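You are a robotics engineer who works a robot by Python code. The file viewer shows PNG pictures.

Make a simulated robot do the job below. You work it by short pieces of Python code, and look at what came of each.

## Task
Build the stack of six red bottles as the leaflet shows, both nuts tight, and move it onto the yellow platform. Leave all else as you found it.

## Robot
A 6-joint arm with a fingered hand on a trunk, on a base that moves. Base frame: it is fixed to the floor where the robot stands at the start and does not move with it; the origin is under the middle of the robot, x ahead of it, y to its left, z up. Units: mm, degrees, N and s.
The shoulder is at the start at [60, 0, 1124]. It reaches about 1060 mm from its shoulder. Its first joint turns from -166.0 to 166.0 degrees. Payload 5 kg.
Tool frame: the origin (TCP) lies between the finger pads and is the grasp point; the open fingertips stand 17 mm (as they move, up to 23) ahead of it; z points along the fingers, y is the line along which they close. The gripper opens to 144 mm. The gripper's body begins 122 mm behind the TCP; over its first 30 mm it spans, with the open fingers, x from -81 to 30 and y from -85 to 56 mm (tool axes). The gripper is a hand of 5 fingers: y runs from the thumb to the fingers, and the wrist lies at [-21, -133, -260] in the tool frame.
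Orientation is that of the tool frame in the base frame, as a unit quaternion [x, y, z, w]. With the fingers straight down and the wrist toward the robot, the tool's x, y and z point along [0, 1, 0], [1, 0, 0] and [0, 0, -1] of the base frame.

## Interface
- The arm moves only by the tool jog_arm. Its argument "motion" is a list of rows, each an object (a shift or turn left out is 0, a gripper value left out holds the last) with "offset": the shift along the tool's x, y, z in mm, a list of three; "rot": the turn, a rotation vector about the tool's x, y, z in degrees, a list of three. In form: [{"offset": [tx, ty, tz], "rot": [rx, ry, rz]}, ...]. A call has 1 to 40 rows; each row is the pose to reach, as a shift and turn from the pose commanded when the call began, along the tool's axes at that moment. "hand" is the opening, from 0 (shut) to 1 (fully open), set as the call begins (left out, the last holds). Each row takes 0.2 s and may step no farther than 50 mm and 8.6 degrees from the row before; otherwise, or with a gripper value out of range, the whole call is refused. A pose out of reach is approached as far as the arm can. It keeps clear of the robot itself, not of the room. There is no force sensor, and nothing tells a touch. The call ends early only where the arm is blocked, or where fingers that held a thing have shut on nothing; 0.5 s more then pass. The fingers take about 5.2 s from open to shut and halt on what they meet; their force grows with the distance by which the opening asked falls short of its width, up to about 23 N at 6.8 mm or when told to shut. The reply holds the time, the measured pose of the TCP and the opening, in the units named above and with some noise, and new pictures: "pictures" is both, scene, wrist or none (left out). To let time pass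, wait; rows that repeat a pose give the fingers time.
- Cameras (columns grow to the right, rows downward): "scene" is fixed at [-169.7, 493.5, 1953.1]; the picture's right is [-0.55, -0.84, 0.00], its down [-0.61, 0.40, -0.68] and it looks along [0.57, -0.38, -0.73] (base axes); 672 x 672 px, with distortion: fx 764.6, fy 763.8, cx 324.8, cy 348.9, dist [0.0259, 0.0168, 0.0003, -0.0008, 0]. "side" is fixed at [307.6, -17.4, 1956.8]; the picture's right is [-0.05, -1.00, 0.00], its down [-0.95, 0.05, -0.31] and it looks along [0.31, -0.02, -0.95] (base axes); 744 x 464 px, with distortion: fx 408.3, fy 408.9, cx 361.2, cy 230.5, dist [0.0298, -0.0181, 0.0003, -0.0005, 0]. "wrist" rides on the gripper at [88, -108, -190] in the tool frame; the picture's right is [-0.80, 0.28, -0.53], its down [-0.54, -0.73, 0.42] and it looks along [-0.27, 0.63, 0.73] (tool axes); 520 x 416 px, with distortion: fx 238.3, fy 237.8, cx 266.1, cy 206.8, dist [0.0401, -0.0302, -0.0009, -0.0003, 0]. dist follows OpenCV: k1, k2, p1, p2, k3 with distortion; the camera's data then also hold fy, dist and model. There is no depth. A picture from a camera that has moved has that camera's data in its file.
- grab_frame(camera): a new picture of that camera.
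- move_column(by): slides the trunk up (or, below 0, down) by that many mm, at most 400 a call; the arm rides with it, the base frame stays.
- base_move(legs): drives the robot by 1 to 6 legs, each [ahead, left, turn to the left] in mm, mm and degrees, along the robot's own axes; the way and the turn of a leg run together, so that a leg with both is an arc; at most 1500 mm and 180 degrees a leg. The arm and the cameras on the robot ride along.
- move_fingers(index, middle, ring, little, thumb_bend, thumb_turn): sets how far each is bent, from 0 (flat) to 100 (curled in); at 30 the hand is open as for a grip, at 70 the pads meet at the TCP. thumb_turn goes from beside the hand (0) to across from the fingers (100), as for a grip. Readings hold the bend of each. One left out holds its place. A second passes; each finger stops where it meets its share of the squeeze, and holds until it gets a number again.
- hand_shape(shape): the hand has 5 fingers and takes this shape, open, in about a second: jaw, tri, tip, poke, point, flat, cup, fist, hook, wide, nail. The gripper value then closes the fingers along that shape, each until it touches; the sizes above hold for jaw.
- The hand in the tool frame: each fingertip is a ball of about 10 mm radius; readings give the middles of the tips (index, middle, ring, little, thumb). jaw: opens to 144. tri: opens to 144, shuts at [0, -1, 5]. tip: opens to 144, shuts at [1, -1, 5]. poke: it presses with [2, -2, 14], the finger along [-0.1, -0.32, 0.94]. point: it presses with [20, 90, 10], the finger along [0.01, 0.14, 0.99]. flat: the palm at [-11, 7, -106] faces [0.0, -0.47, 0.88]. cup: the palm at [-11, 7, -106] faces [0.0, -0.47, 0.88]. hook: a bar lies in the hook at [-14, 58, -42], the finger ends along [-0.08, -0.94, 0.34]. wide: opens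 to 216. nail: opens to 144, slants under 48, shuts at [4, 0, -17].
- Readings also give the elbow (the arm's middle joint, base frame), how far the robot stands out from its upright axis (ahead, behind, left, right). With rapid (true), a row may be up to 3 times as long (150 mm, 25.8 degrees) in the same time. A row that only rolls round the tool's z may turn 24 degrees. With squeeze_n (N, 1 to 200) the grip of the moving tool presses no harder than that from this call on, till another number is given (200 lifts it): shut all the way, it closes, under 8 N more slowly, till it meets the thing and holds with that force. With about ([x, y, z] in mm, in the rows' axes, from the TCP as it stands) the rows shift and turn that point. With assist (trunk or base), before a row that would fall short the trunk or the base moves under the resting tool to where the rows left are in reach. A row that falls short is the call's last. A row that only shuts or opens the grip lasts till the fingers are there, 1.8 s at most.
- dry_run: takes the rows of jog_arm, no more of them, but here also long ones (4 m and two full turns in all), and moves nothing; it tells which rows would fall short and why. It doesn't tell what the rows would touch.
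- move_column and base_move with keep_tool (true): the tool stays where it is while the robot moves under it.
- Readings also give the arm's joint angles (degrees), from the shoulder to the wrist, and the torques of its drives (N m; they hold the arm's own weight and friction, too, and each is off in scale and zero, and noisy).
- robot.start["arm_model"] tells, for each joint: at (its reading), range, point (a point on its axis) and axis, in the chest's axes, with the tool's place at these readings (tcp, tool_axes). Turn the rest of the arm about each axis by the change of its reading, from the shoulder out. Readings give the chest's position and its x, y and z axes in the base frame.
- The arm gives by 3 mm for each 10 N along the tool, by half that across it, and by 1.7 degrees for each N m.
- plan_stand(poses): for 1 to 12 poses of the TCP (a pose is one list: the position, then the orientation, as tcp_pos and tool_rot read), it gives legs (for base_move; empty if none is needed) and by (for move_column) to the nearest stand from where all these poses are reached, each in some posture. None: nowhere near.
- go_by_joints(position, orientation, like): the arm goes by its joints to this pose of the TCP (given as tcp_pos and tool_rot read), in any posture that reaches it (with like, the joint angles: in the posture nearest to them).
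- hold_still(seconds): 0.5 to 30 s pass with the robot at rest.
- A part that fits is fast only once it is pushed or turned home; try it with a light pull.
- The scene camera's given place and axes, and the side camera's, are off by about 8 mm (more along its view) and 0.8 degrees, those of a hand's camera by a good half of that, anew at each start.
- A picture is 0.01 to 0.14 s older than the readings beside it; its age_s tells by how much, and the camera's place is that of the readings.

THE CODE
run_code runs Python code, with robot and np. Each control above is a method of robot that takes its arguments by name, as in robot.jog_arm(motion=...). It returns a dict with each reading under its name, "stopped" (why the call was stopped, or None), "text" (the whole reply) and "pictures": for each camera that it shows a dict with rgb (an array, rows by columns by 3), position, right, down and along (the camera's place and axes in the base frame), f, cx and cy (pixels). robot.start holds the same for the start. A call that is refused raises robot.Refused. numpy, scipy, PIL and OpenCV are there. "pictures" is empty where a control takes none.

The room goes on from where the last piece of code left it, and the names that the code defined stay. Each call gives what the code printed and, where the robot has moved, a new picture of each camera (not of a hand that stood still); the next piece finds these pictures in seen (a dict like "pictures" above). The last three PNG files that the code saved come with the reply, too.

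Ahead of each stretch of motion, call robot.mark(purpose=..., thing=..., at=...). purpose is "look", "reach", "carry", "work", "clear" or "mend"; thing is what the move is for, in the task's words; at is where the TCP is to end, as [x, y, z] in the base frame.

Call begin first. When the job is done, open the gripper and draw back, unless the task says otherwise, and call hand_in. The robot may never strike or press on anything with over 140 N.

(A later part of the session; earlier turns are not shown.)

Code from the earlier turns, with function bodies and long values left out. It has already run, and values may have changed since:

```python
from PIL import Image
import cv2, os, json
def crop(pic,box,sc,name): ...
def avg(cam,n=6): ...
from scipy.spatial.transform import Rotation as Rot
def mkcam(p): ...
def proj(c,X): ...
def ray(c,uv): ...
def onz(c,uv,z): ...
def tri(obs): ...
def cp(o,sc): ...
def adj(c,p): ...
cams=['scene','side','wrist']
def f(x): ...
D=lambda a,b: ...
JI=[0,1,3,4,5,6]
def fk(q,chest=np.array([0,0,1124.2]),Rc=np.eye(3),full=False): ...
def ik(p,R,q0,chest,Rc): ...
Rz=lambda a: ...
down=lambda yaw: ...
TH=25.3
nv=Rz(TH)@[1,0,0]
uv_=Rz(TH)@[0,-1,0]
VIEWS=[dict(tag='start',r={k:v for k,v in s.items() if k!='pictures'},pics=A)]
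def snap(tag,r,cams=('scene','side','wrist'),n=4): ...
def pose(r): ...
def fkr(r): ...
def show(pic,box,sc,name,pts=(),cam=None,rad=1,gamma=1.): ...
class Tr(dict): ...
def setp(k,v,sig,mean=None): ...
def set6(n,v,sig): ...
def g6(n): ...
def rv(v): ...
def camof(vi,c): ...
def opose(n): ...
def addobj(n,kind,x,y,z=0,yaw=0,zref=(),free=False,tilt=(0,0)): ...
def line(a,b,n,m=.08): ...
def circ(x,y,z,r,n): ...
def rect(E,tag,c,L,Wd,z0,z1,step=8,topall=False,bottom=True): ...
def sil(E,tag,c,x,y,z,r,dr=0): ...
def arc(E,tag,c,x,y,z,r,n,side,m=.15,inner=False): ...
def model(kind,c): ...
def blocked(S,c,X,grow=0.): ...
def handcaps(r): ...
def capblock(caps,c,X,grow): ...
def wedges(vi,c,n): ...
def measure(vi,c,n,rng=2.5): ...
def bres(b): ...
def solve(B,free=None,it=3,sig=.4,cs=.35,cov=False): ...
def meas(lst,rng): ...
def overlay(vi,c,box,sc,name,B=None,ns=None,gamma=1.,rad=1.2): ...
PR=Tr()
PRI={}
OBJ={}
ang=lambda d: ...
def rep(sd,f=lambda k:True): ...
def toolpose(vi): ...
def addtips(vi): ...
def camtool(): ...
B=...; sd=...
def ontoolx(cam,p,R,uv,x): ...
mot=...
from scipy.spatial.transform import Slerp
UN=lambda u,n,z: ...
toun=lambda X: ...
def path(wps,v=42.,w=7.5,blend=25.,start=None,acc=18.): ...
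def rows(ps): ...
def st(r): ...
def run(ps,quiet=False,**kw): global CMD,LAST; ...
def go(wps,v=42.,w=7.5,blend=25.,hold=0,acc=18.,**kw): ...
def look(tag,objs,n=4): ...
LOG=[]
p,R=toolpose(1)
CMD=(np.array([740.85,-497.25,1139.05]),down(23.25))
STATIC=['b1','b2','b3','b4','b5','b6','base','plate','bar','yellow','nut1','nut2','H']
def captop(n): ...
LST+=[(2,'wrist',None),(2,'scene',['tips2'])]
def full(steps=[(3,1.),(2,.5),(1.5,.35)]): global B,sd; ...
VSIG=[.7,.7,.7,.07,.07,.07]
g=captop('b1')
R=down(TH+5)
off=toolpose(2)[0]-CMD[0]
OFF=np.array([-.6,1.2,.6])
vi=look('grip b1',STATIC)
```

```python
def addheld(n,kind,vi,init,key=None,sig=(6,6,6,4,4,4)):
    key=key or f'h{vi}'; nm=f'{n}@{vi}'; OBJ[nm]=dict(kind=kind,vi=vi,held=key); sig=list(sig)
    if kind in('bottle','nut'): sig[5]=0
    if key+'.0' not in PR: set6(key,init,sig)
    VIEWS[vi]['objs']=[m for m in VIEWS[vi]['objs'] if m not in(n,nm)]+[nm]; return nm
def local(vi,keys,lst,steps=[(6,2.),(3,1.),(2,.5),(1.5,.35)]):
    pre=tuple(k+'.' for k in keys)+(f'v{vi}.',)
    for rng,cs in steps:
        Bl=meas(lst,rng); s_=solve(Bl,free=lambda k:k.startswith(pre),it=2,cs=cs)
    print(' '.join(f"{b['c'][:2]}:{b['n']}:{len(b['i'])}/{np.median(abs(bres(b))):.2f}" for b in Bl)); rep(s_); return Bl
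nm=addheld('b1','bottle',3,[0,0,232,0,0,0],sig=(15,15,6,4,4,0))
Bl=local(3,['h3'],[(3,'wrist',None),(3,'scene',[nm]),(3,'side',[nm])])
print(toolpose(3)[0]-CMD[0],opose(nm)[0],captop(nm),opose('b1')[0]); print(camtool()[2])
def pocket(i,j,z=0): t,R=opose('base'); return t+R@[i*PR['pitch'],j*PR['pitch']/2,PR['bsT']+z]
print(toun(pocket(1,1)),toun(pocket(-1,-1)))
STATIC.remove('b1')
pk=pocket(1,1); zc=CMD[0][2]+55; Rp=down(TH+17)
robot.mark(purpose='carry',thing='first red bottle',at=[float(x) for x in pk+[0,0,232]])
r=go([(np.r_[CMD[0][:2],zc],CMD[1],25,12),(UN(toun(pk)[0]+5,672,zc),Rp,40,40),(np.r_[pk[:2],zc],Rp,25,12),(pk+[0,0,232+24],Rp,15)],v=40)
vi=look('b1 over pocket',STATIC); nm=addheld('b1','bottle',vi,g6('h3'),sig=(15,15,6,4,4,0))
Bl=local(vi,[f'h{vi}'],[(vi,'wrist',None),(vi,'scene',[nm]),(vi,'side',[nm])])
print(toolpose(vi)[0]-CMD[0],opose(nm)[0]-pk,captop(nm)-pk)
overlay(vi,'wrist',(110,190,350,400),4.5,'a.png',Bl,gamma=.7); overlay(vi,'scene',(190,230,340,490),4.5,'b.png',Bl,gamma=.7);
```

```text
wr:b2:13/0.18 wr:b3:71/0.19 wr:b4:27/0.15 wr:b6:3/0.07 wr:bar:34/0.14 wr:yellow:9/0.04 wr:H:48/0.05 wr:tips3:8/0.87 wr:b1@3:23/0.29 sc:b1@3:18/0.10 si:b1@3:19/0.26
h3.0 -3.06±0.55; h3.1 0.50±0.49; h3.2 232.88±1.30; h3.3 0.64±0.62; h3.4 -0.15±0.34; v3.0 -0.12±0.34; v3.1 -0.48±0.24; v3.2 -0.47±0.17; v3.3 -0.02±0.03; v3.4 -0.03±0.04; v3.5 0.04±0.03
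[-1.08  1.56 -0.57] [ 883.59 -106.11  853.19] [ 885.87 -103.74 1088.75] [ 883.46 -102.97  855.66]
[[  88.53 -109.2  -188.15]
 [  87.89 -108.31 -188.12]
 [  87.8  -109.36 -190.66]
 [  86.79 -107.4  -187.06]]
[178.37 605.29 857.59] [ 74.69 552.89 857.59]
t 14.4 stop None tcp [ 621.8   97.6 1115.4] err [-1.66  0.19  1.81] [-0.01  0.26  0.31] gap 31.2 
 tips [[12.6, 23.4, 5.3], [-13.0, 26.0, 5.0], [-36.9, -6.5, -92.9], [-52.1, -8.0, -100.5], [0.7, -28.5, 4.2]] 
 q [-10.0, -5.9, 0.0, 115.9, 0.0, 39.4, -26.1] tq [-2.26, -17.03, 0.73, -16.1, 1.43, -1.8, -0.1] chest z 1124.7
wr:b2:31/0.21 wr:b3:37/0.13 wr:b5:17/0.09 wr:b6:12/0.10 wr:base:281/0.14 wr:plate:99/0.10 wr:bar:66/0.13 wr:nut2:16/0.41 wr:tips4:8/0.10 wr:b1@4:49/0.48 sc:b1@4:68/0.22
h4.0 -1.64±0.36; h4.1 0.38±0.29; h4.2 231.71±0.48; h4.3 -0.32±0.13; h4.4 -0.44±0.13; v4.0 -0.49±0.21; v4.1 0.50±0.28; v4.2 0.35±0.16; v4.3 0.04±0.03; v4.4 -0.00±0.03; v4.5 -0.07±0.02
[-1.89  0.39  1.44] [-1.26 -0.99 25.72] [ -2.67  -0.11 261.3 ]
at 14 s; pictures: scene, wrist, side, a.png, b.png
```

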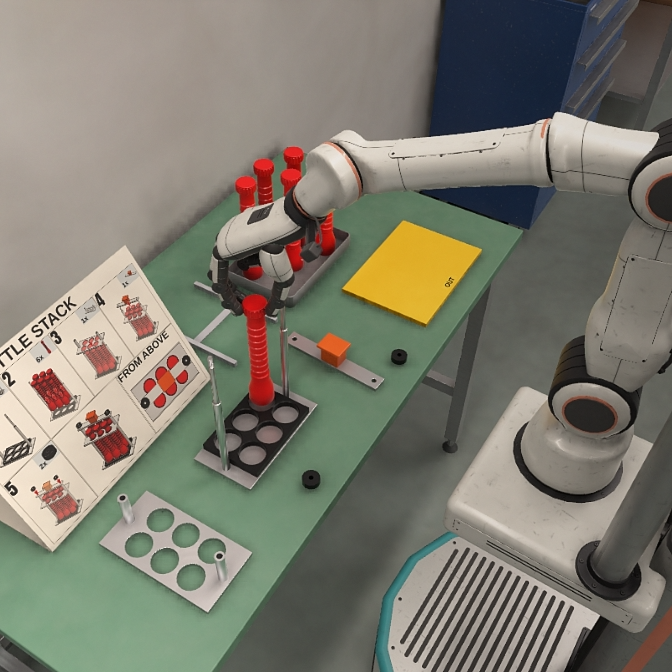

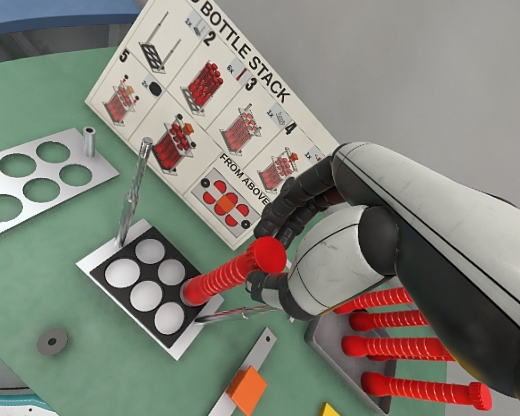

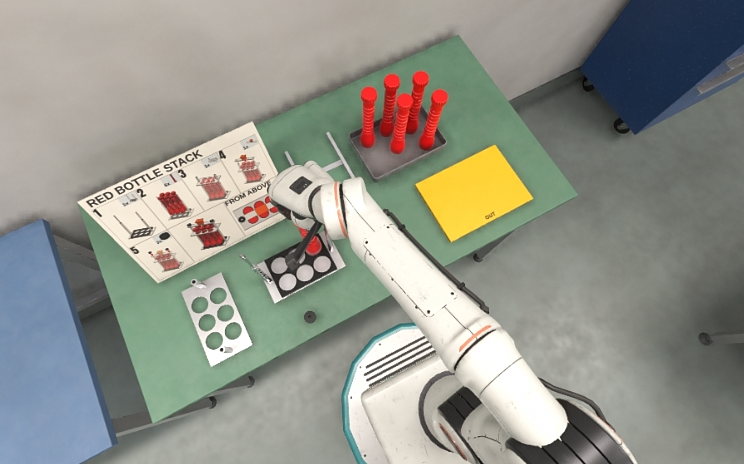

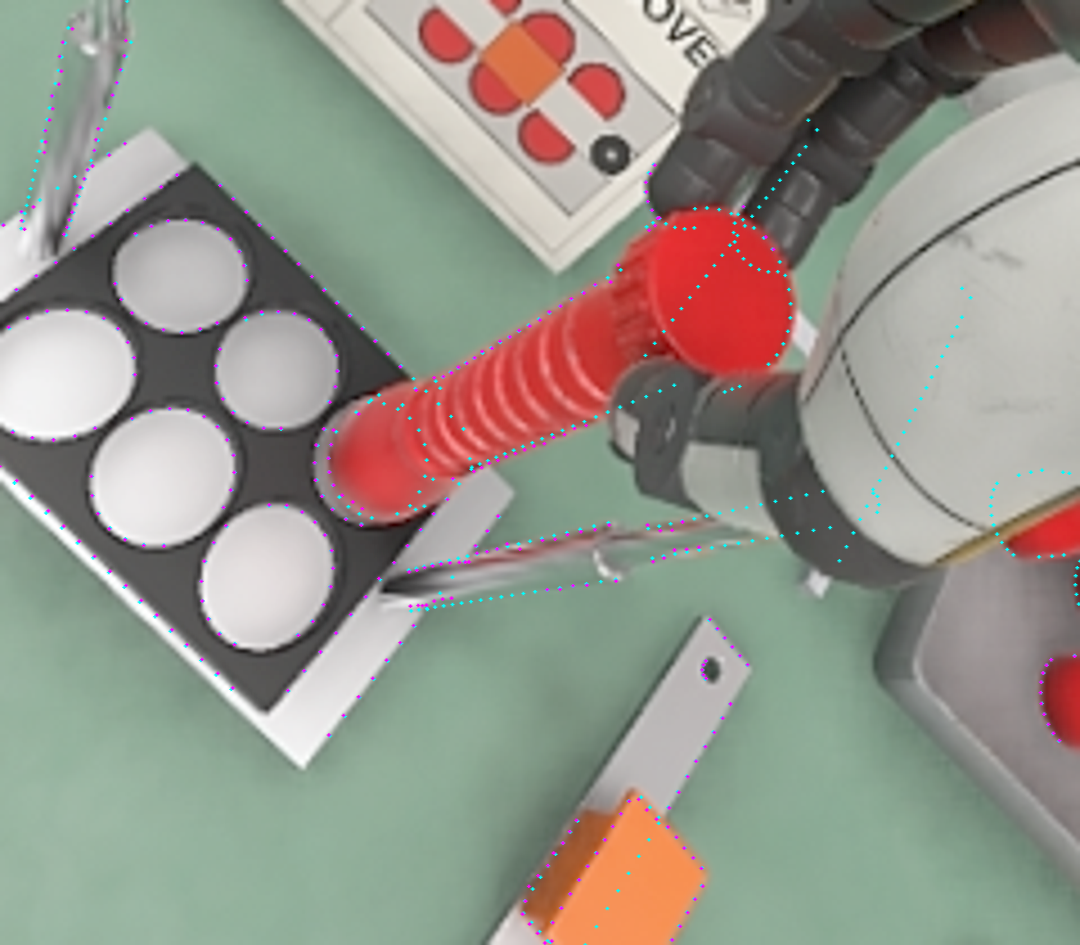

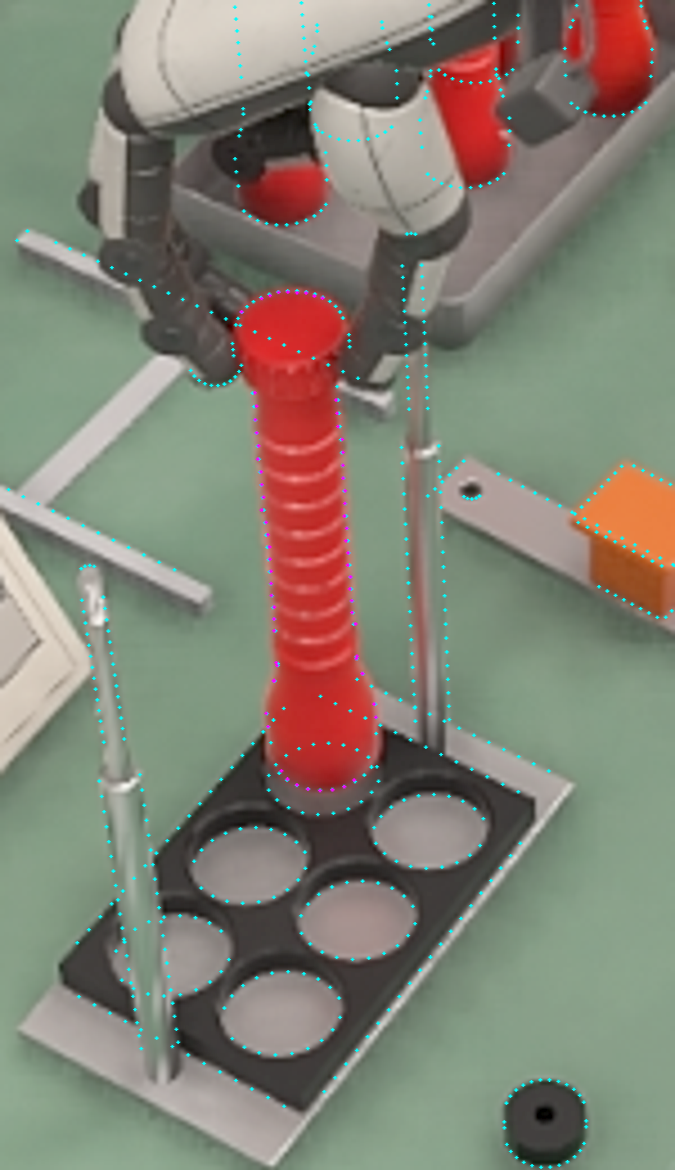

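```python
lib=open('lib.py').read()
lib=lib.replace("+PR['bias_'+OBJ[b['n']]['kind']]","+(PR['bias_'+OBJ[b['n']]['kind']] if OBJ[b['n']]['kind']!='bottle' else PR['bias_bottle'+b['c']])")
lib=lib.replace("cc['t']=cc['t']+cc['R']@p[:3]; cc['R']=cc['R']@rv(p[3:]); return cc","cc['t']=cc['t']+cc['R']@p[:3]; cc['R']=cc['R']@rv(p[3:]); K=cc['K'].copy(); K[:2,:2]*=1+PR['f_'+c]/100; K[0,2]+=PR['cx_'+c]; K[1,2]+=PR['cy_'+c]; cc['K']=K; return cc")
open('lib.py','w').write(lib); exec(lib.replace("class Tr(dict):","class Tr_(dict):"))
for c in cams: setp('bias_bottle'+c,0,.3); setp('f_'+c,0,.2); setp('cx_'+c,0,.6); setp('cy_'+c,0,.6)
LST+=[(3,'wrist',None),(4,'wrist',None),(4,'scene',['b1@4','b2','b3','b4','b5','b6','tips4']),(4,'side',['b2','b3','b4','b5','b6'])]
TCT,RCT,_,_=camtool(); full([(2,.5),(1.5,.35)]); rep(sd)
print(toolpose(vi)[0]-CMD[0],opose(nm)[0]-pocket(1,1),captop(nm)-pocket(1,1))
im=VIEWS[4]['pics']['wrist']['rgb']
Hm=cv2.getPerspectiveTransform(np.float32([[190,-55],[345,145],[234,250],[85,102]]),np.float32([[0,0],[1300,0],[1300,900],[0,900]]))
Image.fromarray(cv2.warpPerspective(im,Hm,(1300,900),flags=cv2.INTER_CUBIC)).save('a.png')
show(im,(70,110,190,250),8,'b.png');
```

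```text
4644 0.10601556408429347
H.0 865.90±4.48; H.1 70.45±2.13; H.5 25.02±0.09; HH 7.71±0.45; HL 205.25±9.70; HS 139.71±0.25; HW 9.54±0.69; b1.0 883.83±0.63; b1.1 -103.07±0.42; b2.0 928.52±0.66; b2.1 -158.77±0.43; b3.0 935.62±0.66; b3.1 -246.54±0.44; b4.0 953.03±0.69; b4.1 -70.69±0.44; b5.0 987.88±0.72; b5.1 -130.95±0.46; b6.0 993.29±0.72; b6.1 -204.85±0.47; bH 235.81±0.47; baL 216.26±0.51; baT 3.36±0.38; baW 31.64±0.34; bah 4.48±0.33; bar.0 646.49±0.53; bar.1 -75.88±0.41; bar.5 21.50±0.10; base.0 577.93±0.61; base.1 133.54±0.55; base.5 -64.53±0.08; bias_H 0.02±0.13; bias_bar 0.09±0.08; bias_base -0.08±0.06; bias_bottlescene -0.21±0.07; bias_bottleside -0.21±0.05; bias_bottlewrist -0.14±0.08; bias_nut -0.07±0.10; bias_plate -0.33±0.09; bias_tips -0.01±0.09; bias_yellow 0.09±0.08; bkH 16.42±0.40; bkL 166.17±0.39; bkW 114.31±0.33; br0 20.95±0.34; br1 21.63±0.18; br2 21.40±0.29; br3 21.80±0.20; br4 18.06±0.51; br5 17.42±0.29; br6 14.85±0.66; br7 16.20±0.31; brb 21.80±0.28; brc 20.61±0.14; brn 15.22±0.13; brt 19.22±0.15; bsL 215.38±0.48; bsT 2.95±0.37; bsW 113.00±5.00; cam_scene.0 0.99±1.46; cam_scene.1 0.03±1.14; cam_scene.2 -7.41±2.83; cam_scene.3 -0.14±0.06; cam_scene.4 0.39±0.06; cam_scene.5 -0.32±0.05; cam_side.0 -1.22±0.97; cam_side.1 -4.88±1.19; cam_side.2 0.11±2.14; cam_side.3 -0.27±0.08; cam_side.4 0.13±0.06; cam_side.5 -0.02±0.06; cam_wrist.0 -3.40±0.50; cam_wrist.1 -2.56±0.42; cam_wrist.2 -10.35±0.87; cam_wrist.3 -0.49±0.06; cam_wrist.4 0.23±0.06; cam_wrist.5 0.10±0.06; cx_scene -0.01±0.57; cx_side -0.25±0.40; cx_wrist -0.63±0.25; cy_scene 0.05±0.56; cy_side -0.23±0.44; cy_wrist -0.61±0.22; f_scene -0.03±0.16; f_side 0.02±0.17; f_wrist -0.06±0.12; h3.0 -3.07±1.03; h3.1 0.03±1.19; h3.2 229.63±4.92; h3.3 -0.18±0.69; h3.4 -1.09±0.40; h4.0 -1.72±0.47; h4.1 0.63±0.48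; h4.2 232.07±1.08; h4.3 -0.31±0.13; h4.4 -0.40±0.14; nH 12.33±0.48; nr 15.62±0.22; nut1.0 580.66±0.54; nut1.1 -185.39±0.44; nut2.0 436.44±0.65; nut2.1 110.26±0.63; orH 46.05±0.35; orL 50.72±0.36; orW 41.10±0.29; osL 36.96±0.58; osW 27.37±0.71; pH 285.16±0.72; phr 21.39±0.20; pitch 51.97±0.09; pkr 24.14±0.14; plL 217.59±0.60; plT 3.18±0.38; plW 115.62±0.51; plate.0 448.10±0.81; plate.1 357.00±0.83; plate.5 25.05±0.08; pr1 6.59±0.17; pr2 3.26±0.15; prt 2.99±0.29; slH 69.06±0.44; slh 3.62±0.19; slr 5.59±0.20; span 187.81±0.31; tipdz 0.21±0.68; tipr 9.44±0.22; trayT 0.76±0.38; v0.0 0.79±0.50; v0.1 -0.65±0.51; v0.2 0.44±0.48; v0.3 0.02±0.05; v0.4 -0.04±0.04; v0.5 -0.07±0.04; v1.0 0.08±0.48; v1.1 -0.47±0.49; v1.2 -1.05±0.44; v1.3 0.01±0.05; v1.4 0.02±0.04; v1.5 0.08±0.04; v2.0 -0.70±0.45; v2.1 1.00±0.43; v2.2 0.76±0.41; v2.3 -0.06±0.04; v2.4 0.00±0.05; v2.5 0.03±0.04; v3.0 0.05±0.46; v3.1 -0.36±0.42; v3.2 -0.81±0.41; v3.3 0.01±0.05; v3.4 0.00±0.05; v3.5 0.03±0.04; v4.0 -0.52±0.49; v4.1 0.16±0.50; v4.2 0.70±0.47; v4.3 0.03±0.05; v4.4 0.03±0.04; v4.5 -0.04±0.04; yH 7.00±0.39; yL 278.89±0.57; yW 198.99±0.46; yellow.0 771.53±0.60; yellow.1 -370.39±0.47; yellow.5 -65.01±0.08; zt 854.55±1.03
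[-1.9   0.68  1.72] [-1.19 -0.89 25.74] [ -2.59  -0.21 261.54]
at 14 s; pictures: a.png, b.png
```

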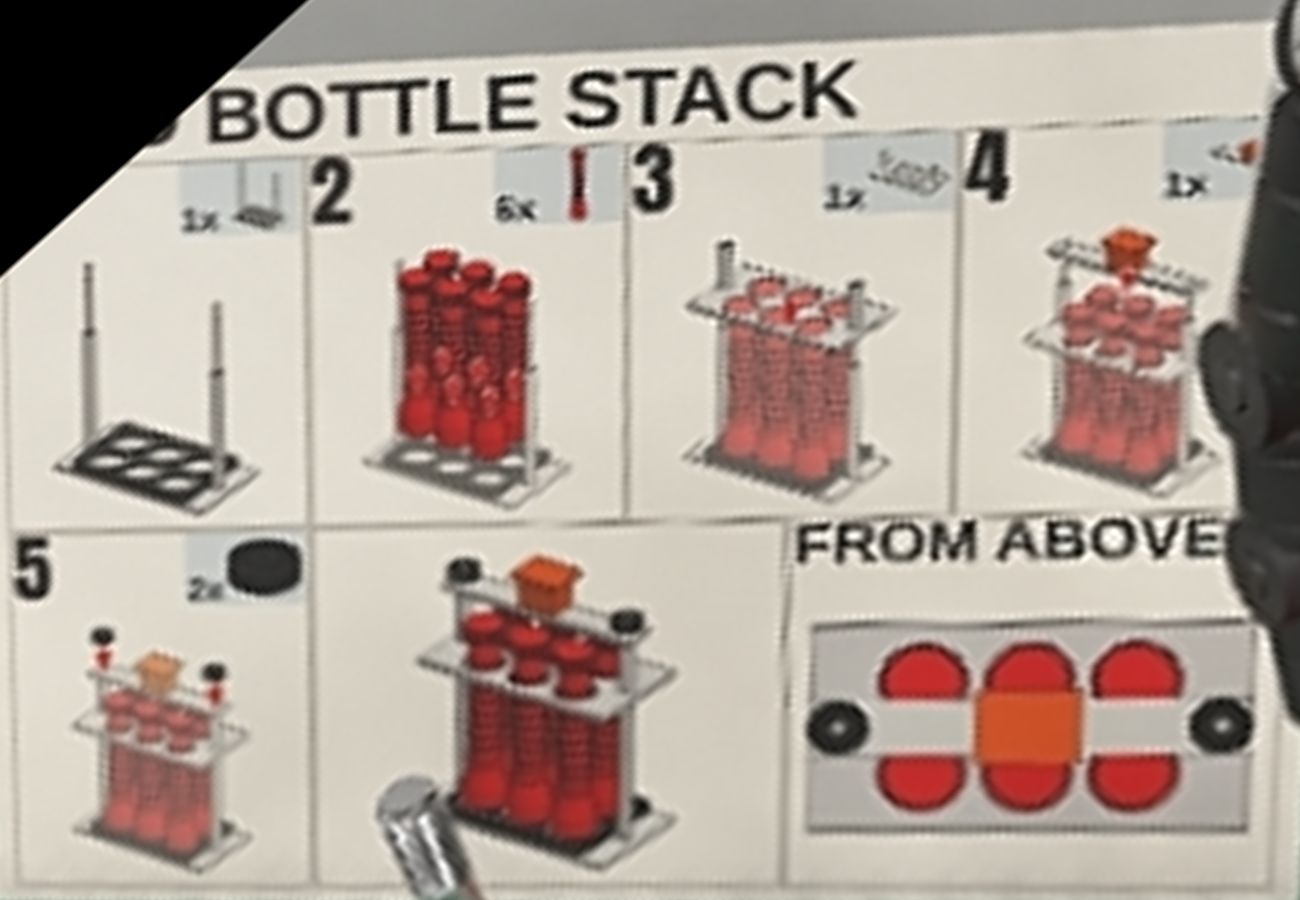

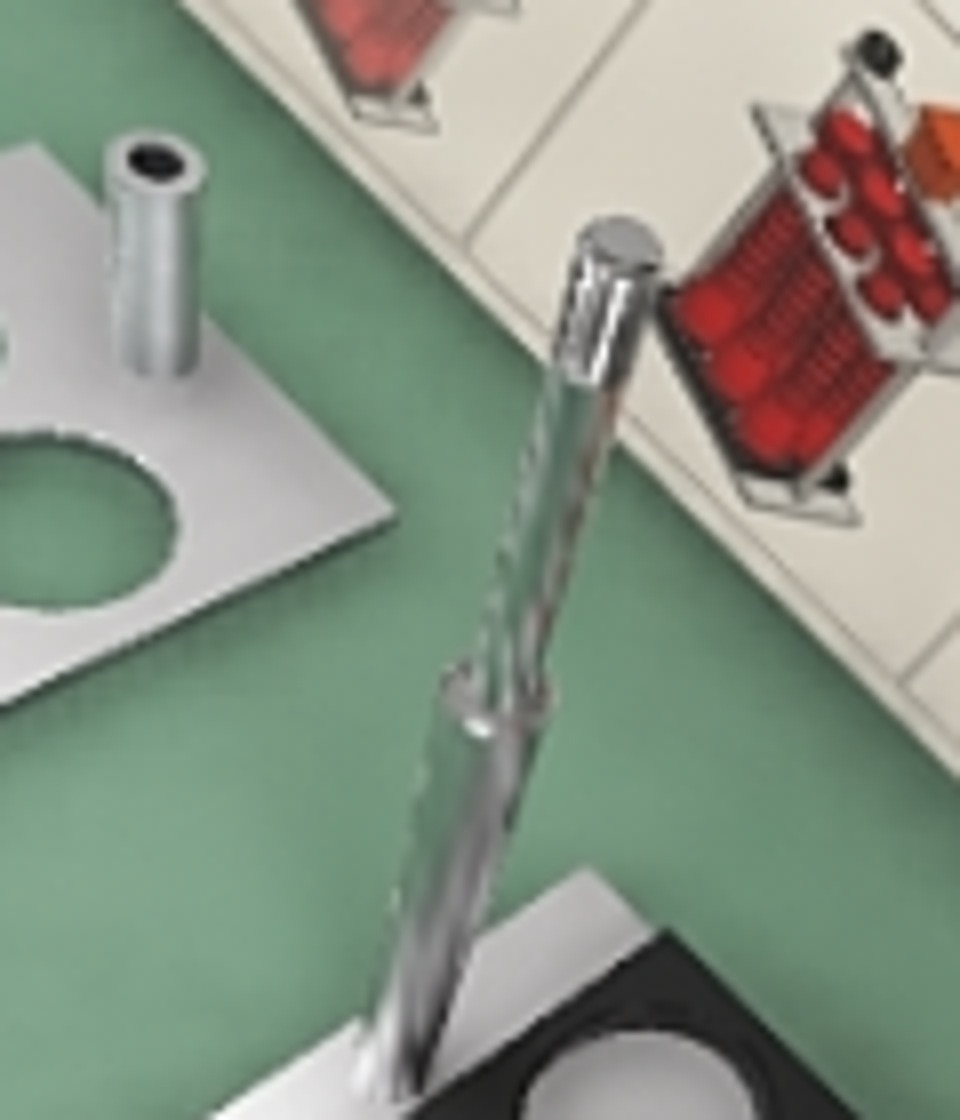

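```python
def align(a,b):
    c=np.cross(a,b); return Rot.from_rotvec(c/max(np.linalg.norm(c),1e-12)*np.arctan2(np.linalg.norm(c),a@b)).as_matrix()
def moved(dR,frm,to,base=None):
    p,R=base or CMD; return to+dR@(p-frm), dR@R
def setdown(nm,pk,extra=.4):
    t,R=opose(nm); dR=align(R[:,2],np.array([0,0,1.]))
    a=moved(dR,t,pk+[0,0,16]); b=moved(dR,t,pk-[0,0,extra])
    return go([(*a,8),(*b,7)],blend=3)
r=setdown(nm,pocket(1,1))
vi=look('b1 down',STATIC); nm=addheld('b1','bottle',vi,g6('h4'),sig=(15,15,6,4,4,0))
Bl=local(vi,[f'h{vi}'],[(vi,'wrist',None),(vi,'scene',[nm]),(vi,'side',[nm])])
print(toolpose(vi)[0]-CMD[0],opose(nm)[0]-pocket(1,1),captop(nm)-pocket(1,1))
```

```text
t 15.9 stop None tcp [ 624.4   99.4 1090. ] err [-1.62  1.76  2.56] [-0.12 -0.24  0.16] gap 31.6 
 tips [[12.6, 23.4, 5.3], [-13.0, 26.0, 5.0], [-36.9, -6.5, -92.9], [-52.1, -8.0, -100.5], [0.7, -28.5, 4.2]] 
 q [-9.9, -4.3, 0.0, 117.9, 2.3, 35.2, -26.3] tq [-2.21, -16.79, 0.63, -14.49, 1.18, -1.65, -0.13] chest z 1124.8
wr:b2:28/0.13 wr:b3:31/0.18 wr:b5:14/0.10 wr:b6:5/0.14 wr:base:287/0.13 wr:plate:97/0.09 wr:bar:61/0.09 wr:nut2:17/0.44 wr:tips5:8/0.09 wr:b1@5:41/0.54 sc:b1@5:61/0.14
h5.0 -1.42±0.62; h5.1 0.12±0.44; h5.2 230.24±0.53; h5.3 -0.35±0.17; h5.4 -0.51±0.22; v5.0 0.83±0.18; v5.1 0.11±0.26; v5.2 -1.07±0.14; v5.3 -0.04±0.03; v5.4 0.02±0.03; v5.5 -0.11±0.02
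[-1.87  1.59  2.88] [0.93 0.33 2.59] [ -1.01   1.03 238.38]
at 16 s; pictures: scene, wrist, side
```

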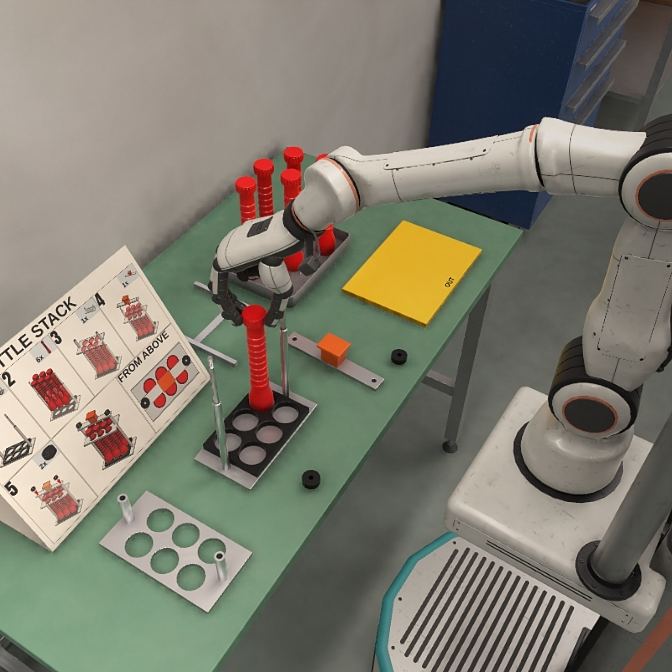

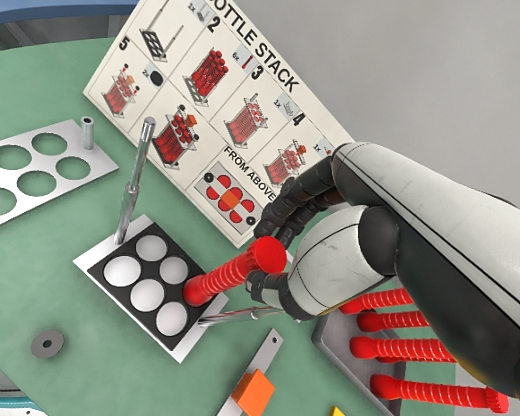

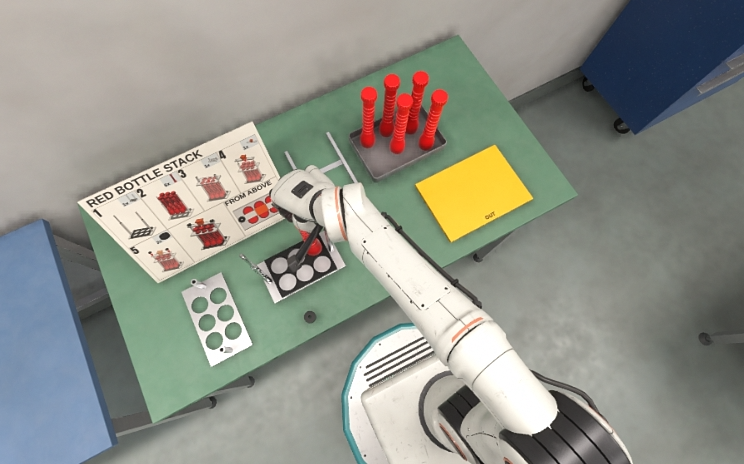

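```python
def mark(pu,th,at): robot.mark(purpose=pu,thing=th,at=[round(float(x),1) for x in at])
ZS=1172.
def clearance(n,yaw,others):
    g=captop(n); R=down(yaw); d=[]
    for f,rad in [((12.3,34,0),10),((-12.3,34,0),10),((12.3,46,0),8),((-12.3,46,0),8),((0,-36.5,0),12),((0,-45,0),10)]:
        d+=[np.linalg.norm((g+R@f-captop(m))[:2])-20.3-rad for m in others]
    return min(d) if d else 99
order=['b4','b2','b5','b3','b6']
for i,n in enumerate(order): print(n,toun(captop(n)),[(a,round(clearance(n,TH+a,order[i+1:]))) for a in range(-30,61,10)])
OFF=np.array([-1.5,1.4,.6])
def fetch(n,yaw,name,prev):
    mark('clear',prev,np.r_[CMD[0][:2],ZS])
    r=run([CMD],hand=50/144,quiet=True); print('gap',r['finger_gap'])
    R=down(yaw); g=captop(n)+[0,0,-4]-R[:,1]*.6-OFF
    mark('reach',name,g)
    r=go([(np.r_[CMD[0][:2],ZS],CMD[1],28,14),(np.r_[g[:2],ZS-20],R,46,28),(g,R,22)],v=46)
    return r
r=fetch('b4',TH+20,'second red bottle','first red bottle')
def placed(n,i,j):
    pk=pocket(i,j); addobj(n,'bottle',pk[0],pk[1],zref=('zt','bsT','pkdz')); STATIC.append(n)
setp('pkdz',0,1.5); placed('p1',1,1)
vi=look('at b4',STATIC)
Bl=local(vi,['p1'],[(vi,'wrist',None),(vi,'scene',['p1']),(vi,'side',['p1'])])
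p,R=toolpose(vi); print(p-CMD[0],'cap in tool',R.T@(captop('b4')-p),'p1',opose('p1')[0]-pocket(1,1))
```

```text
b4 [ 471.2   831.41 1091.11] [(-30, 15), (-20, 21), (-10, 27), (0, 33), (10, 33), (20, 26), (30, 21), (40, 17), (50, 16), (60, 11)]
b2 [ 540.35  771.61 1091.11] [(-30, -5), (-20, -10), (-10, -10), (0, -5), (10, -10), (20, -10), (30, -5), (40, 2), (50, 9), (60, 14)]
b5 [ 540.57  837.16 1091.11] [(-30, 35), (-20, 41), (-10, 44), (0, 38), (10, 31), (20, 25), (30, 18), (40, 11), (50, 4), (60, 0)]
b3 [ 622.74  740.52 1091.11] [(-30, 7), (-20, 0), (-10, -4), (0, -4), (10, -1), (20, -4), (30, -4), (40, -1), (50, 6), (60, 13)]
b6 [ 609.69  810.47 1091.11] [(-30, 99), (-20, 99), (-10, 99), (0, 99), (10, 99), (20, 99), (30, 99), (40, 99), (50, 99), (60, 99)]
gap 49.4
t 21.9 stop None tcp [ 951.9  -69.8 1088.7] err [-2.21  2.72  2.19] [-0.02  0.26  0.18] gap 49.7 
 tips [[12.2, 35.1, 5.5], [-12.5, 35.4, 6.2], [-34.6, -10.6, -78.5], [-50.9, -11.7, -87.9], [-0.3, -36.2, 4.4]] 
 q [19.2, 40.9, 0.0, 56.8, 10.5, 66.4, -70.0] tq [-2.52, -35.15, 0.77, -15.34, 2.52, -0.62, -0.07] chest z 1123.9
wr:b2:48/0.26 wr:b3:12/0.05 wr:b4:45/0.15 wr:b5:24/0.38 wr:b6:40/0.24 wr:bar:5/0.52 wr:H:48/0.05 wr:tips6:16/0.70 sc:p1:74/0.18 si:p1:52/0.29
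p1.0 624.95±0.19; p1.1 97.80±0.11; v6.0 -0.32±0.24; v6.1 -0.09±0.21; v6.2 -0.48±0.17; v6.3 0.07±0.04; v6.4 0.01±0.04; v6.5 0.02±0.04
[-1.99  1.59  1.92] cap in tool [-0.47  0.8  -2.68] p1 [ 1.22 -0.    0.  ]
at 22 s; pictures: scene, wrist, side
```

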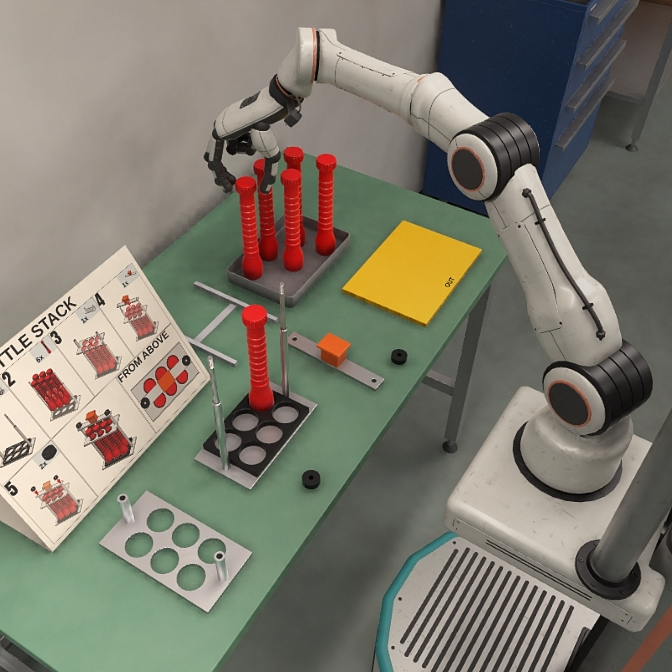

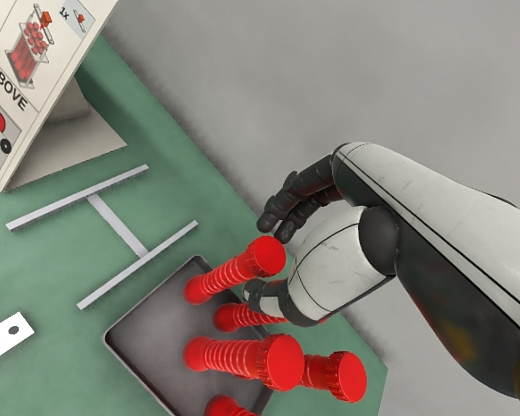

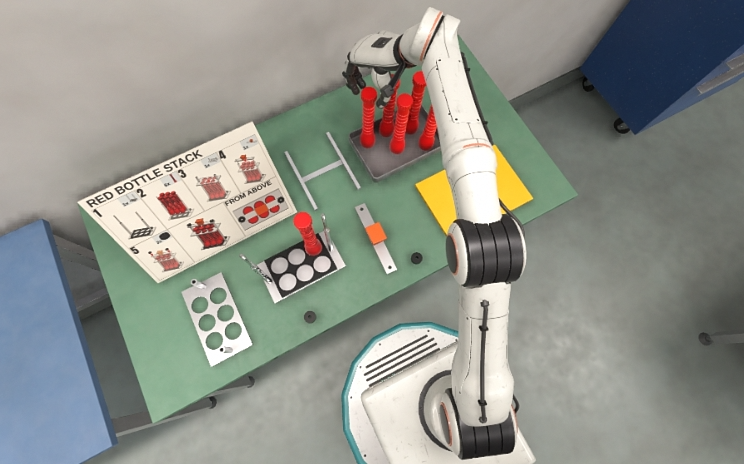

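```python
def chest(): return np.array(LAST['chest position']),np.array(LAST['chest axes']).T
def joints(ps,q=None):
    q=np.array(LAST['joint angles']) if q is None else q; Q=[]
    for p,R in ps: q,e=ik(p,R,q,*chest()); Q.append(np.r_[q[JI],e])
    return np.array(Q)
def carry(n,i,j,yaw,via,name,lift=75,check=False):
    pk=pocket(i,j,PR['pkdz']); zc=CMD[0][2]+lift; Rp=down(yaw); tg=pk+[0,0,232+23]-OFF-Rp@[-1.3,.3,0]
    pts=[np.r_[CMD[0][:2],zc]]+[UN(u,m,zc) for u,m in via]+[np.r_[tg[:2],zc]]
    L=np.r_[0,np.cumsum(np.linalg.norm(np.diff(pts,axis=0),axis=1))]; S_=Slerp([0,L[-1]],Rot.from_matrix([CMD[1],Rp]))(L).as_matrix()
    wps=[(pts[0],CMD[1],28,14)]+[(pts[k],S_[k],44,40) for k in range(1,len(pts)-1)]+[(pts[-1],Rp,25,8),(tg,Rp,18)]
    ps=path(wps,v=44); Q=joints(ps)
    assert Q[:,-1].max()<1 and abs(np.diff(Q[:,:6],axis=0)).max()<25,Q
    r=run([CMD],hand=0,squeeze_n=12,quiet=True); print('gap',r['finger_gap'],r['fingertips'])
    assert 28<r['finger_gap']<39
    STATIC.remove(n); mark('carry',name,pk+[0,0,232])
    r=run(ps)
    vi=look(n+' over pocket',STATIC); nm=addheld(n,'bottle',vi,[-1.5,.5,232,0,0,0],sig=(15,15,6,4,4,0))
    Bl=local(vi,[f'h{vi}'],[(vi,'wrist',None),(vi,'scene',[nm]),(vi,'side',[nm])])
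    print('tool err',toolpose(vi)[0]-CMD[0],'foot',opose(nm)[0]-pk,'cap',captop(nm)-pk)
    overlay(vi,'wrist',(110,190,350,400),3.5,'a.png',Bl,gamma=.7); overlay(vi,'scene',(190,250,340,490),3.5,'b.png',Bl,[nm,'base'],gamma=.7)
    return vi,nm
vi,nm=carry('b4',1,-1,TH+82,[(270,500),(178,500)],'second red bottle')
```

```text
gap 30.4 [[13.1, 24.5, 6.3], [-11.9, 25.2, 4.5], [-35.5, -9.9, -87.8], [-50.7, -9.6, -96.1], [0.1, -26.8, 4.1]]
t 28.9 stop None tcp [ 575.    75.1 1112.3] err [-2.17  1.72  0.4 ] [ 0.21  0.15 -0.05] gap 29.9 
 tips [[13.1, 24.5, 6.3], [-11.9, 25.2, 4.5], [-35.3, -5.2, -92.6], [-52.1, -8.2, -100.1], [1.5, -27.0, 3.5]] 
 q [0.6, 4.9, 0.0, 104.5, 14.9, 84.8, -122.5] tq [-2.51, -19.63, 0.95, -13.75, 3.42, 1.3, -0.11] chest z 1123.7
wr:base:216/0.20 wr:plate:142/0.12 wr:bar:21/0.21 wr:nut2:28/0.09 wr:H:24/0.07 wr:p1:12/0.11 wr:tips7:7/0.41 wr:b4@7:21/0.36 sc:b4@7:52/0.29 si:b4@7:10/0.12
h7.0 -2.05±0.36; h7.1 1.75±0.41; h7.2 232.07±0.50; h7.3 -0.21±0.16; h7.4 -0.58±0.14; v7.0 -0.69±0.37; v7.1 -0.24±0.33; v7.2 -0.25±0.18; v7.3 -0.07±0.03; v7.4 -0.08±0.04; v7.5 -0.05±0.03
tool err [-1.94  2.04  1.16] foot [-0.81  2.28 23.49] cap [ -2.18   0.71 259.29]
at 29 s; pictures: scene, wrist, side, a.png, b.png
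```

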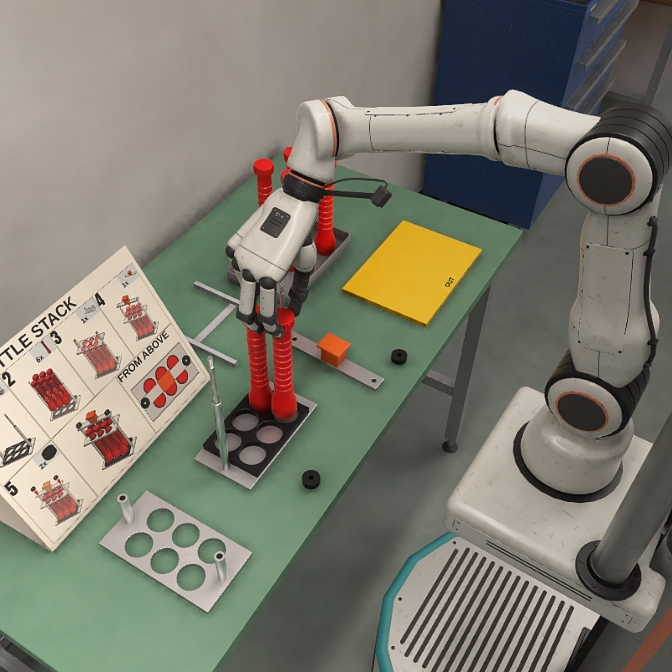

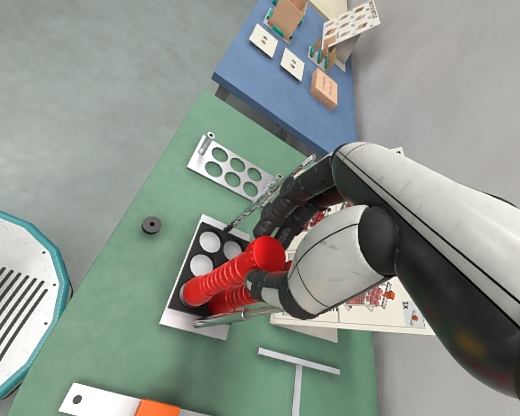

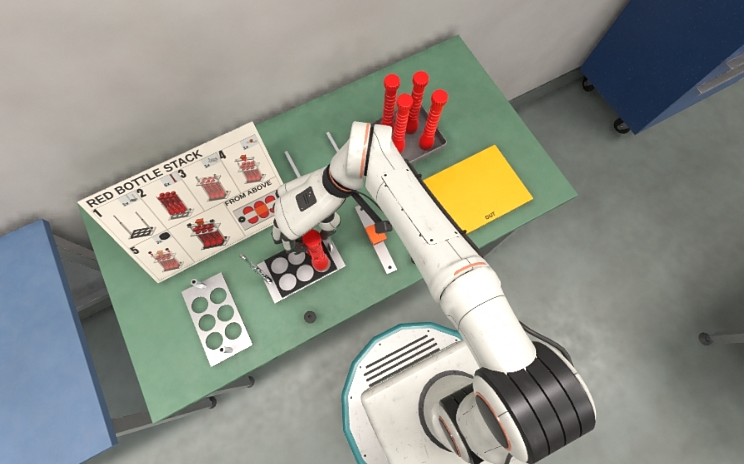

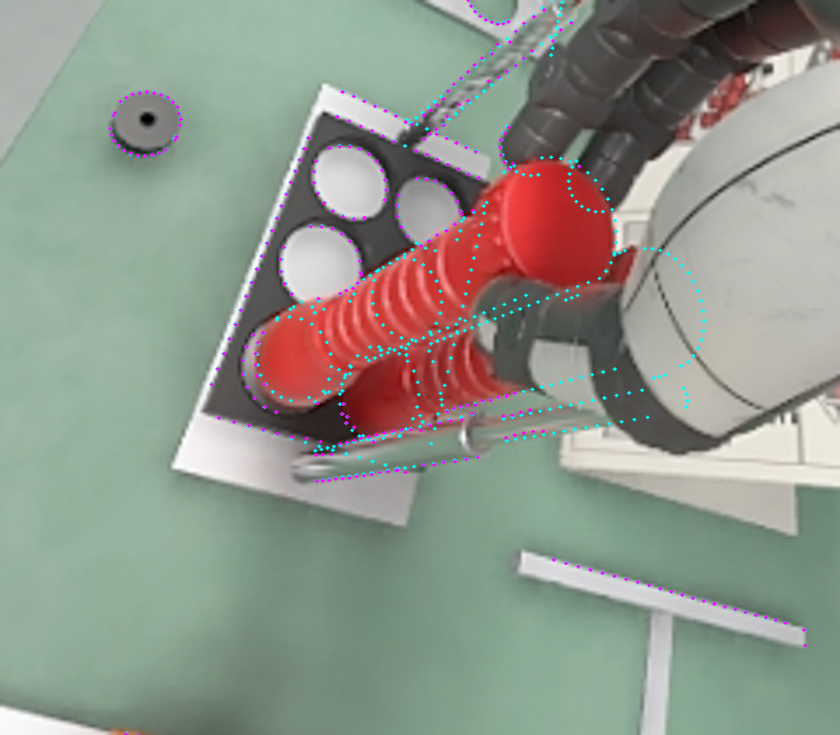

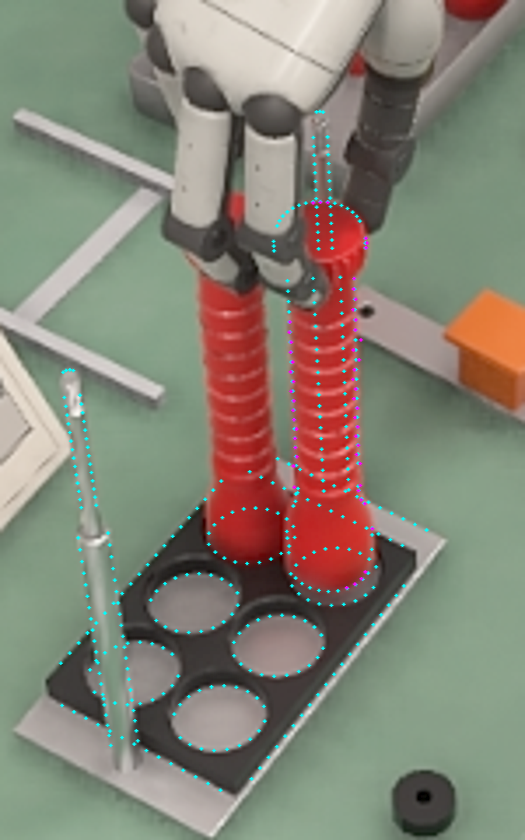

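```python
LST+=[(5,'wrist',None),(5,'scene',['b1@5']),(6,'wrist',None),(6,'scene',['p1','tips6']),(6,'side',['p1','tips6']),(7,'wrist',None),(7,'scene',['b4@7']),(7,'side',['b4@7'])]
TCT,RCT,_,_=camtool(); full([(2,.5),(1.5,.35)]); rep(sd,lambda k:k[:3] in('cam','p1.','zt','bH','spa','bas','tip','pkd','h7.'))
pk=pocket(1,-1,PR['pkdz']); print('foot',opose(nm)[0]-pk,'cap',captop(nm)-pk, 'p1',opose('p1')[0]-pocket(1,1))
order=['b5','b2','b6','b3']
for i,n in enumerate(order): print(n,toun(captop(n)),[(a,round(clearance(n,TH+a,order[i+1:]))) for a in range(-40,71,10)])
```

```text
6197 0.11305066142562423
bH 235.95±0.39; base.0 578.17±0.43; base.1 134.05±0.41; base.5 -64.60±0.06; cam_scene.0 -0.26±1.19; cam_scene.1 0.24±1.00; cam_scene.2 -7.64±2.65; cam_scene.3 -0.14±0.05; cam_scene.4 0.43±0.06; cam_scene.5 -0.29±0.04; cam_side.0 -1.59±0.84; cam_side.1 -5.22±1.02; cam_side.2 0.48±2.02; cam_side.3 -0.28±0.07; cam_side.4 0.13±0.06; cam_side.5 0.02±0.05; cam_wrist.0 -3.53±0.45; cam_wrist.1 -3.07±0.38; cam_wrist.2 -10.82±0.73; cam_wrist.3 -0.53±0.05; cam_wrist.4 0.23±0.05; cam_wrist.5 0.10±0.05; h7.0 -2.38±0.43; h7.1 2.08±0.53; h7.2 232.46±1.02; h7.3 -0.27±0.17; h7.4 -0.65±0.14; p1.0 625.04±0.44; p1.1 98.29±0.38; pkdz 0.50±0.47; span 187.76±0.25; tipdz 0.23±0.67; tipr 9.43±0.19; zt 854.55±0.93
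foot [-0.61  2.66 22.86] cap [ -2.16   0.5  258.79] p1 [1.11 0.03 0.5 ]
b5 [ 540.47  837.29 1091.02] [(-40, 12), (-30, 4), (-20, -3), (-10, -8), (0, -10), (10, -8), (20, -2), (30, 5), (40, 11), (50, 4), (60, 0), (70, -1)]
b2 [ 540.16  771.79 1091.02] [(-40, 4), (-30, 8), (-20, 14), (-10, 21), (0, 27), (10, 33), (20, 38), (30, 30), (40, 23), (50, 18), (60, 14), (70, 13)]
b6 [ 609.55  810.6  1091.02] [(-40, 23), (-30, 17), (-20, 9), (-10, 3), (0, -2), (10, -4), (20, -3), (30, 2), (40, 9), (50, 16), (60, 23), (70, 29)]
b3 [ 622.58  740.65 1091.02] [(-40, 99), (-30, 99), (-20, 99), (-10, 99), (0, 99), (10, 99), (20, 99), (30, 99), (40, 99), (50, 99), (60, 99), (70, 99)]
at 29 s; pictures: none, as the robot has not moved
```

```python
OFF=np.array([-1.9,1.5,1.5])
def setdown(nm,pk,extra=.8):
    t,R=opose(nm); dR=align(R[:,2],np.array([0,0,1.]))
    a=moved(dR,t,pk+[0,0,17]); b=moved(dR,t,pk-[0,0,extra])
    r=go([(*a,5),(*b,7)],blend=2)
    vi=look('down',STATIC,n=2); n2=addheld(nm.split('@')[0],'bottle',vi,g6(OBJ[nm]['held']),sig=(15,15,6,4,4,0))
    local(vi,[f'h{vi}'],[(vi,'wrist',None),(vi,'scene',[n2]),(vi,'side',[n2])])
    e=opose(n2)[0]-pk; print('foot',e,'cap',captop(n2)-pk); assert np.linalg.norm(e)<4.5
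def atcap(n,pn,i,j):
    placed(pn,i,j); vi=look('at '+n,STATIC); P_=[m for m in STATIC if m[0]=='p' and len(m)==2]
    Bl=local(vi,P_,[(vi,'wrist',None),(vi,'scene',P_),(vi,'side',P_)],[(3,1.),(2,.5),(1.5,.35)]); PK[pn]=(i,j)
    p,R=toolpose(vi); e=R.T@(captop(n)-p); print(p-CMD[0],'cap in tool',e,{m:(opose(m)[0]-pocket(*PK[m]))[:2] for m in P_}); return e
PK={'p1':(1,1)}
setdown(nm,pk)
r=fetch('b5',TH+38,'third red bottle','second red bottle')
e=atcap('b5','p2',1,-1)
```

```text
t 30.3 stop None tcp [ 577.4   74.9 1089.5] err [-1.89  2.06  1.23] [ 0.21  0.16 -0.05] gap 30.0 
 tips [[13.1, 24.5, 6.3], [-12.0, 23.7, 5.1], [-35.3, -5.2, -92.6], [-52.1, -8.2, -100.1], [1.5, -27.0, 3.5]] 
 q [0.6, 6.5, 0.0, 105.8, 16.0, 82.4, -123.1] tq [-2.52, -18.52, 0.88, -12.28, 2.64, 0.83, -0.23] chest z 1123.8
wr:base:203/0.17 wr:plate:139/0.11 wr:bar:19/0.13 wr:nut2:29/0.16 wr:H:24/0.10 wr:p1:6/0.28 wr:tips8:7/0.20 wr:b4@8:26/0.37 sc:b4@8:49/0.32 si:b4@8:3/1.76
h8.0 -1.14±0.41; h8.1 1.14±0.40; h8.2 231.54±0.49; h8.3 -0.06±0.16; h8.4 -0.38±0.16; v8.0 0.62±0.35; v8.1 -0.08±0.32; v8.2 0.32±0.16; v8.3 -0.03±0.03; v8.4 0.04±0.04; v8.5 0.04±0.03
foot [-0.53 -0.77  1.79] cap [ -0.11  -0.18 237.74]
gap 50.2
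t 35.7 stop None tcp [ 943.2 -110.4 1155.3] err [-46.38  22.44  69.78] [0.05 0.22 4.69] gap 50.3 
 tips [[12.3, 34.7, 5.8], [-12.4, 34.5, 4.6], [-35.2, -10.0, -78.9], [-51.7, -11.6, -88.1], [0.2, -36.1, 4.4]] 
 q [24.4, 63.7, 0.0, 7.1, -3.5, 114.4, -99.9] tq [-2.75, -38.55, 0.72, -13.25, 3.18, 0.45, -0.1] chest z 1123.3
wr:b2:47/0.42 wr:b3:35/0.39 wr:b5:16/0.34 wr:b6:72/0.19 wr:base:41/0.24 wr:plate:41/0.12 wr:bar:14/0.14 wr:yellow:12/0.10 wr:H:48/0.09 wr:p1:9/0.42 wr:tips9:21/0.28 sc:p1:73/0.15 sc:p2:71/0.16 si:p1:47/0.26 si:p2:13/0.18
p1.0 624.91±0.17; p1.1 98.33±0.11; p2.0 577.88±0.22; p2.1 74.89±0.14; v9.0 -0.15±0.21; v9.1 0.51±0.25; v9.2 0.39±0.22; v9.3 -0.09±0.03; v9.4 0.01±0.03; v9.5 -0.08±0.02
[-46.52  23.04  69.3 ] cap in tool [-49.62  -2.63  63.7 ] {'p1': array([0.99, 0.08]), 'p2': array([ 0.9 , -1.07])}
at 36 s; pictures: scene, wrist, side
```

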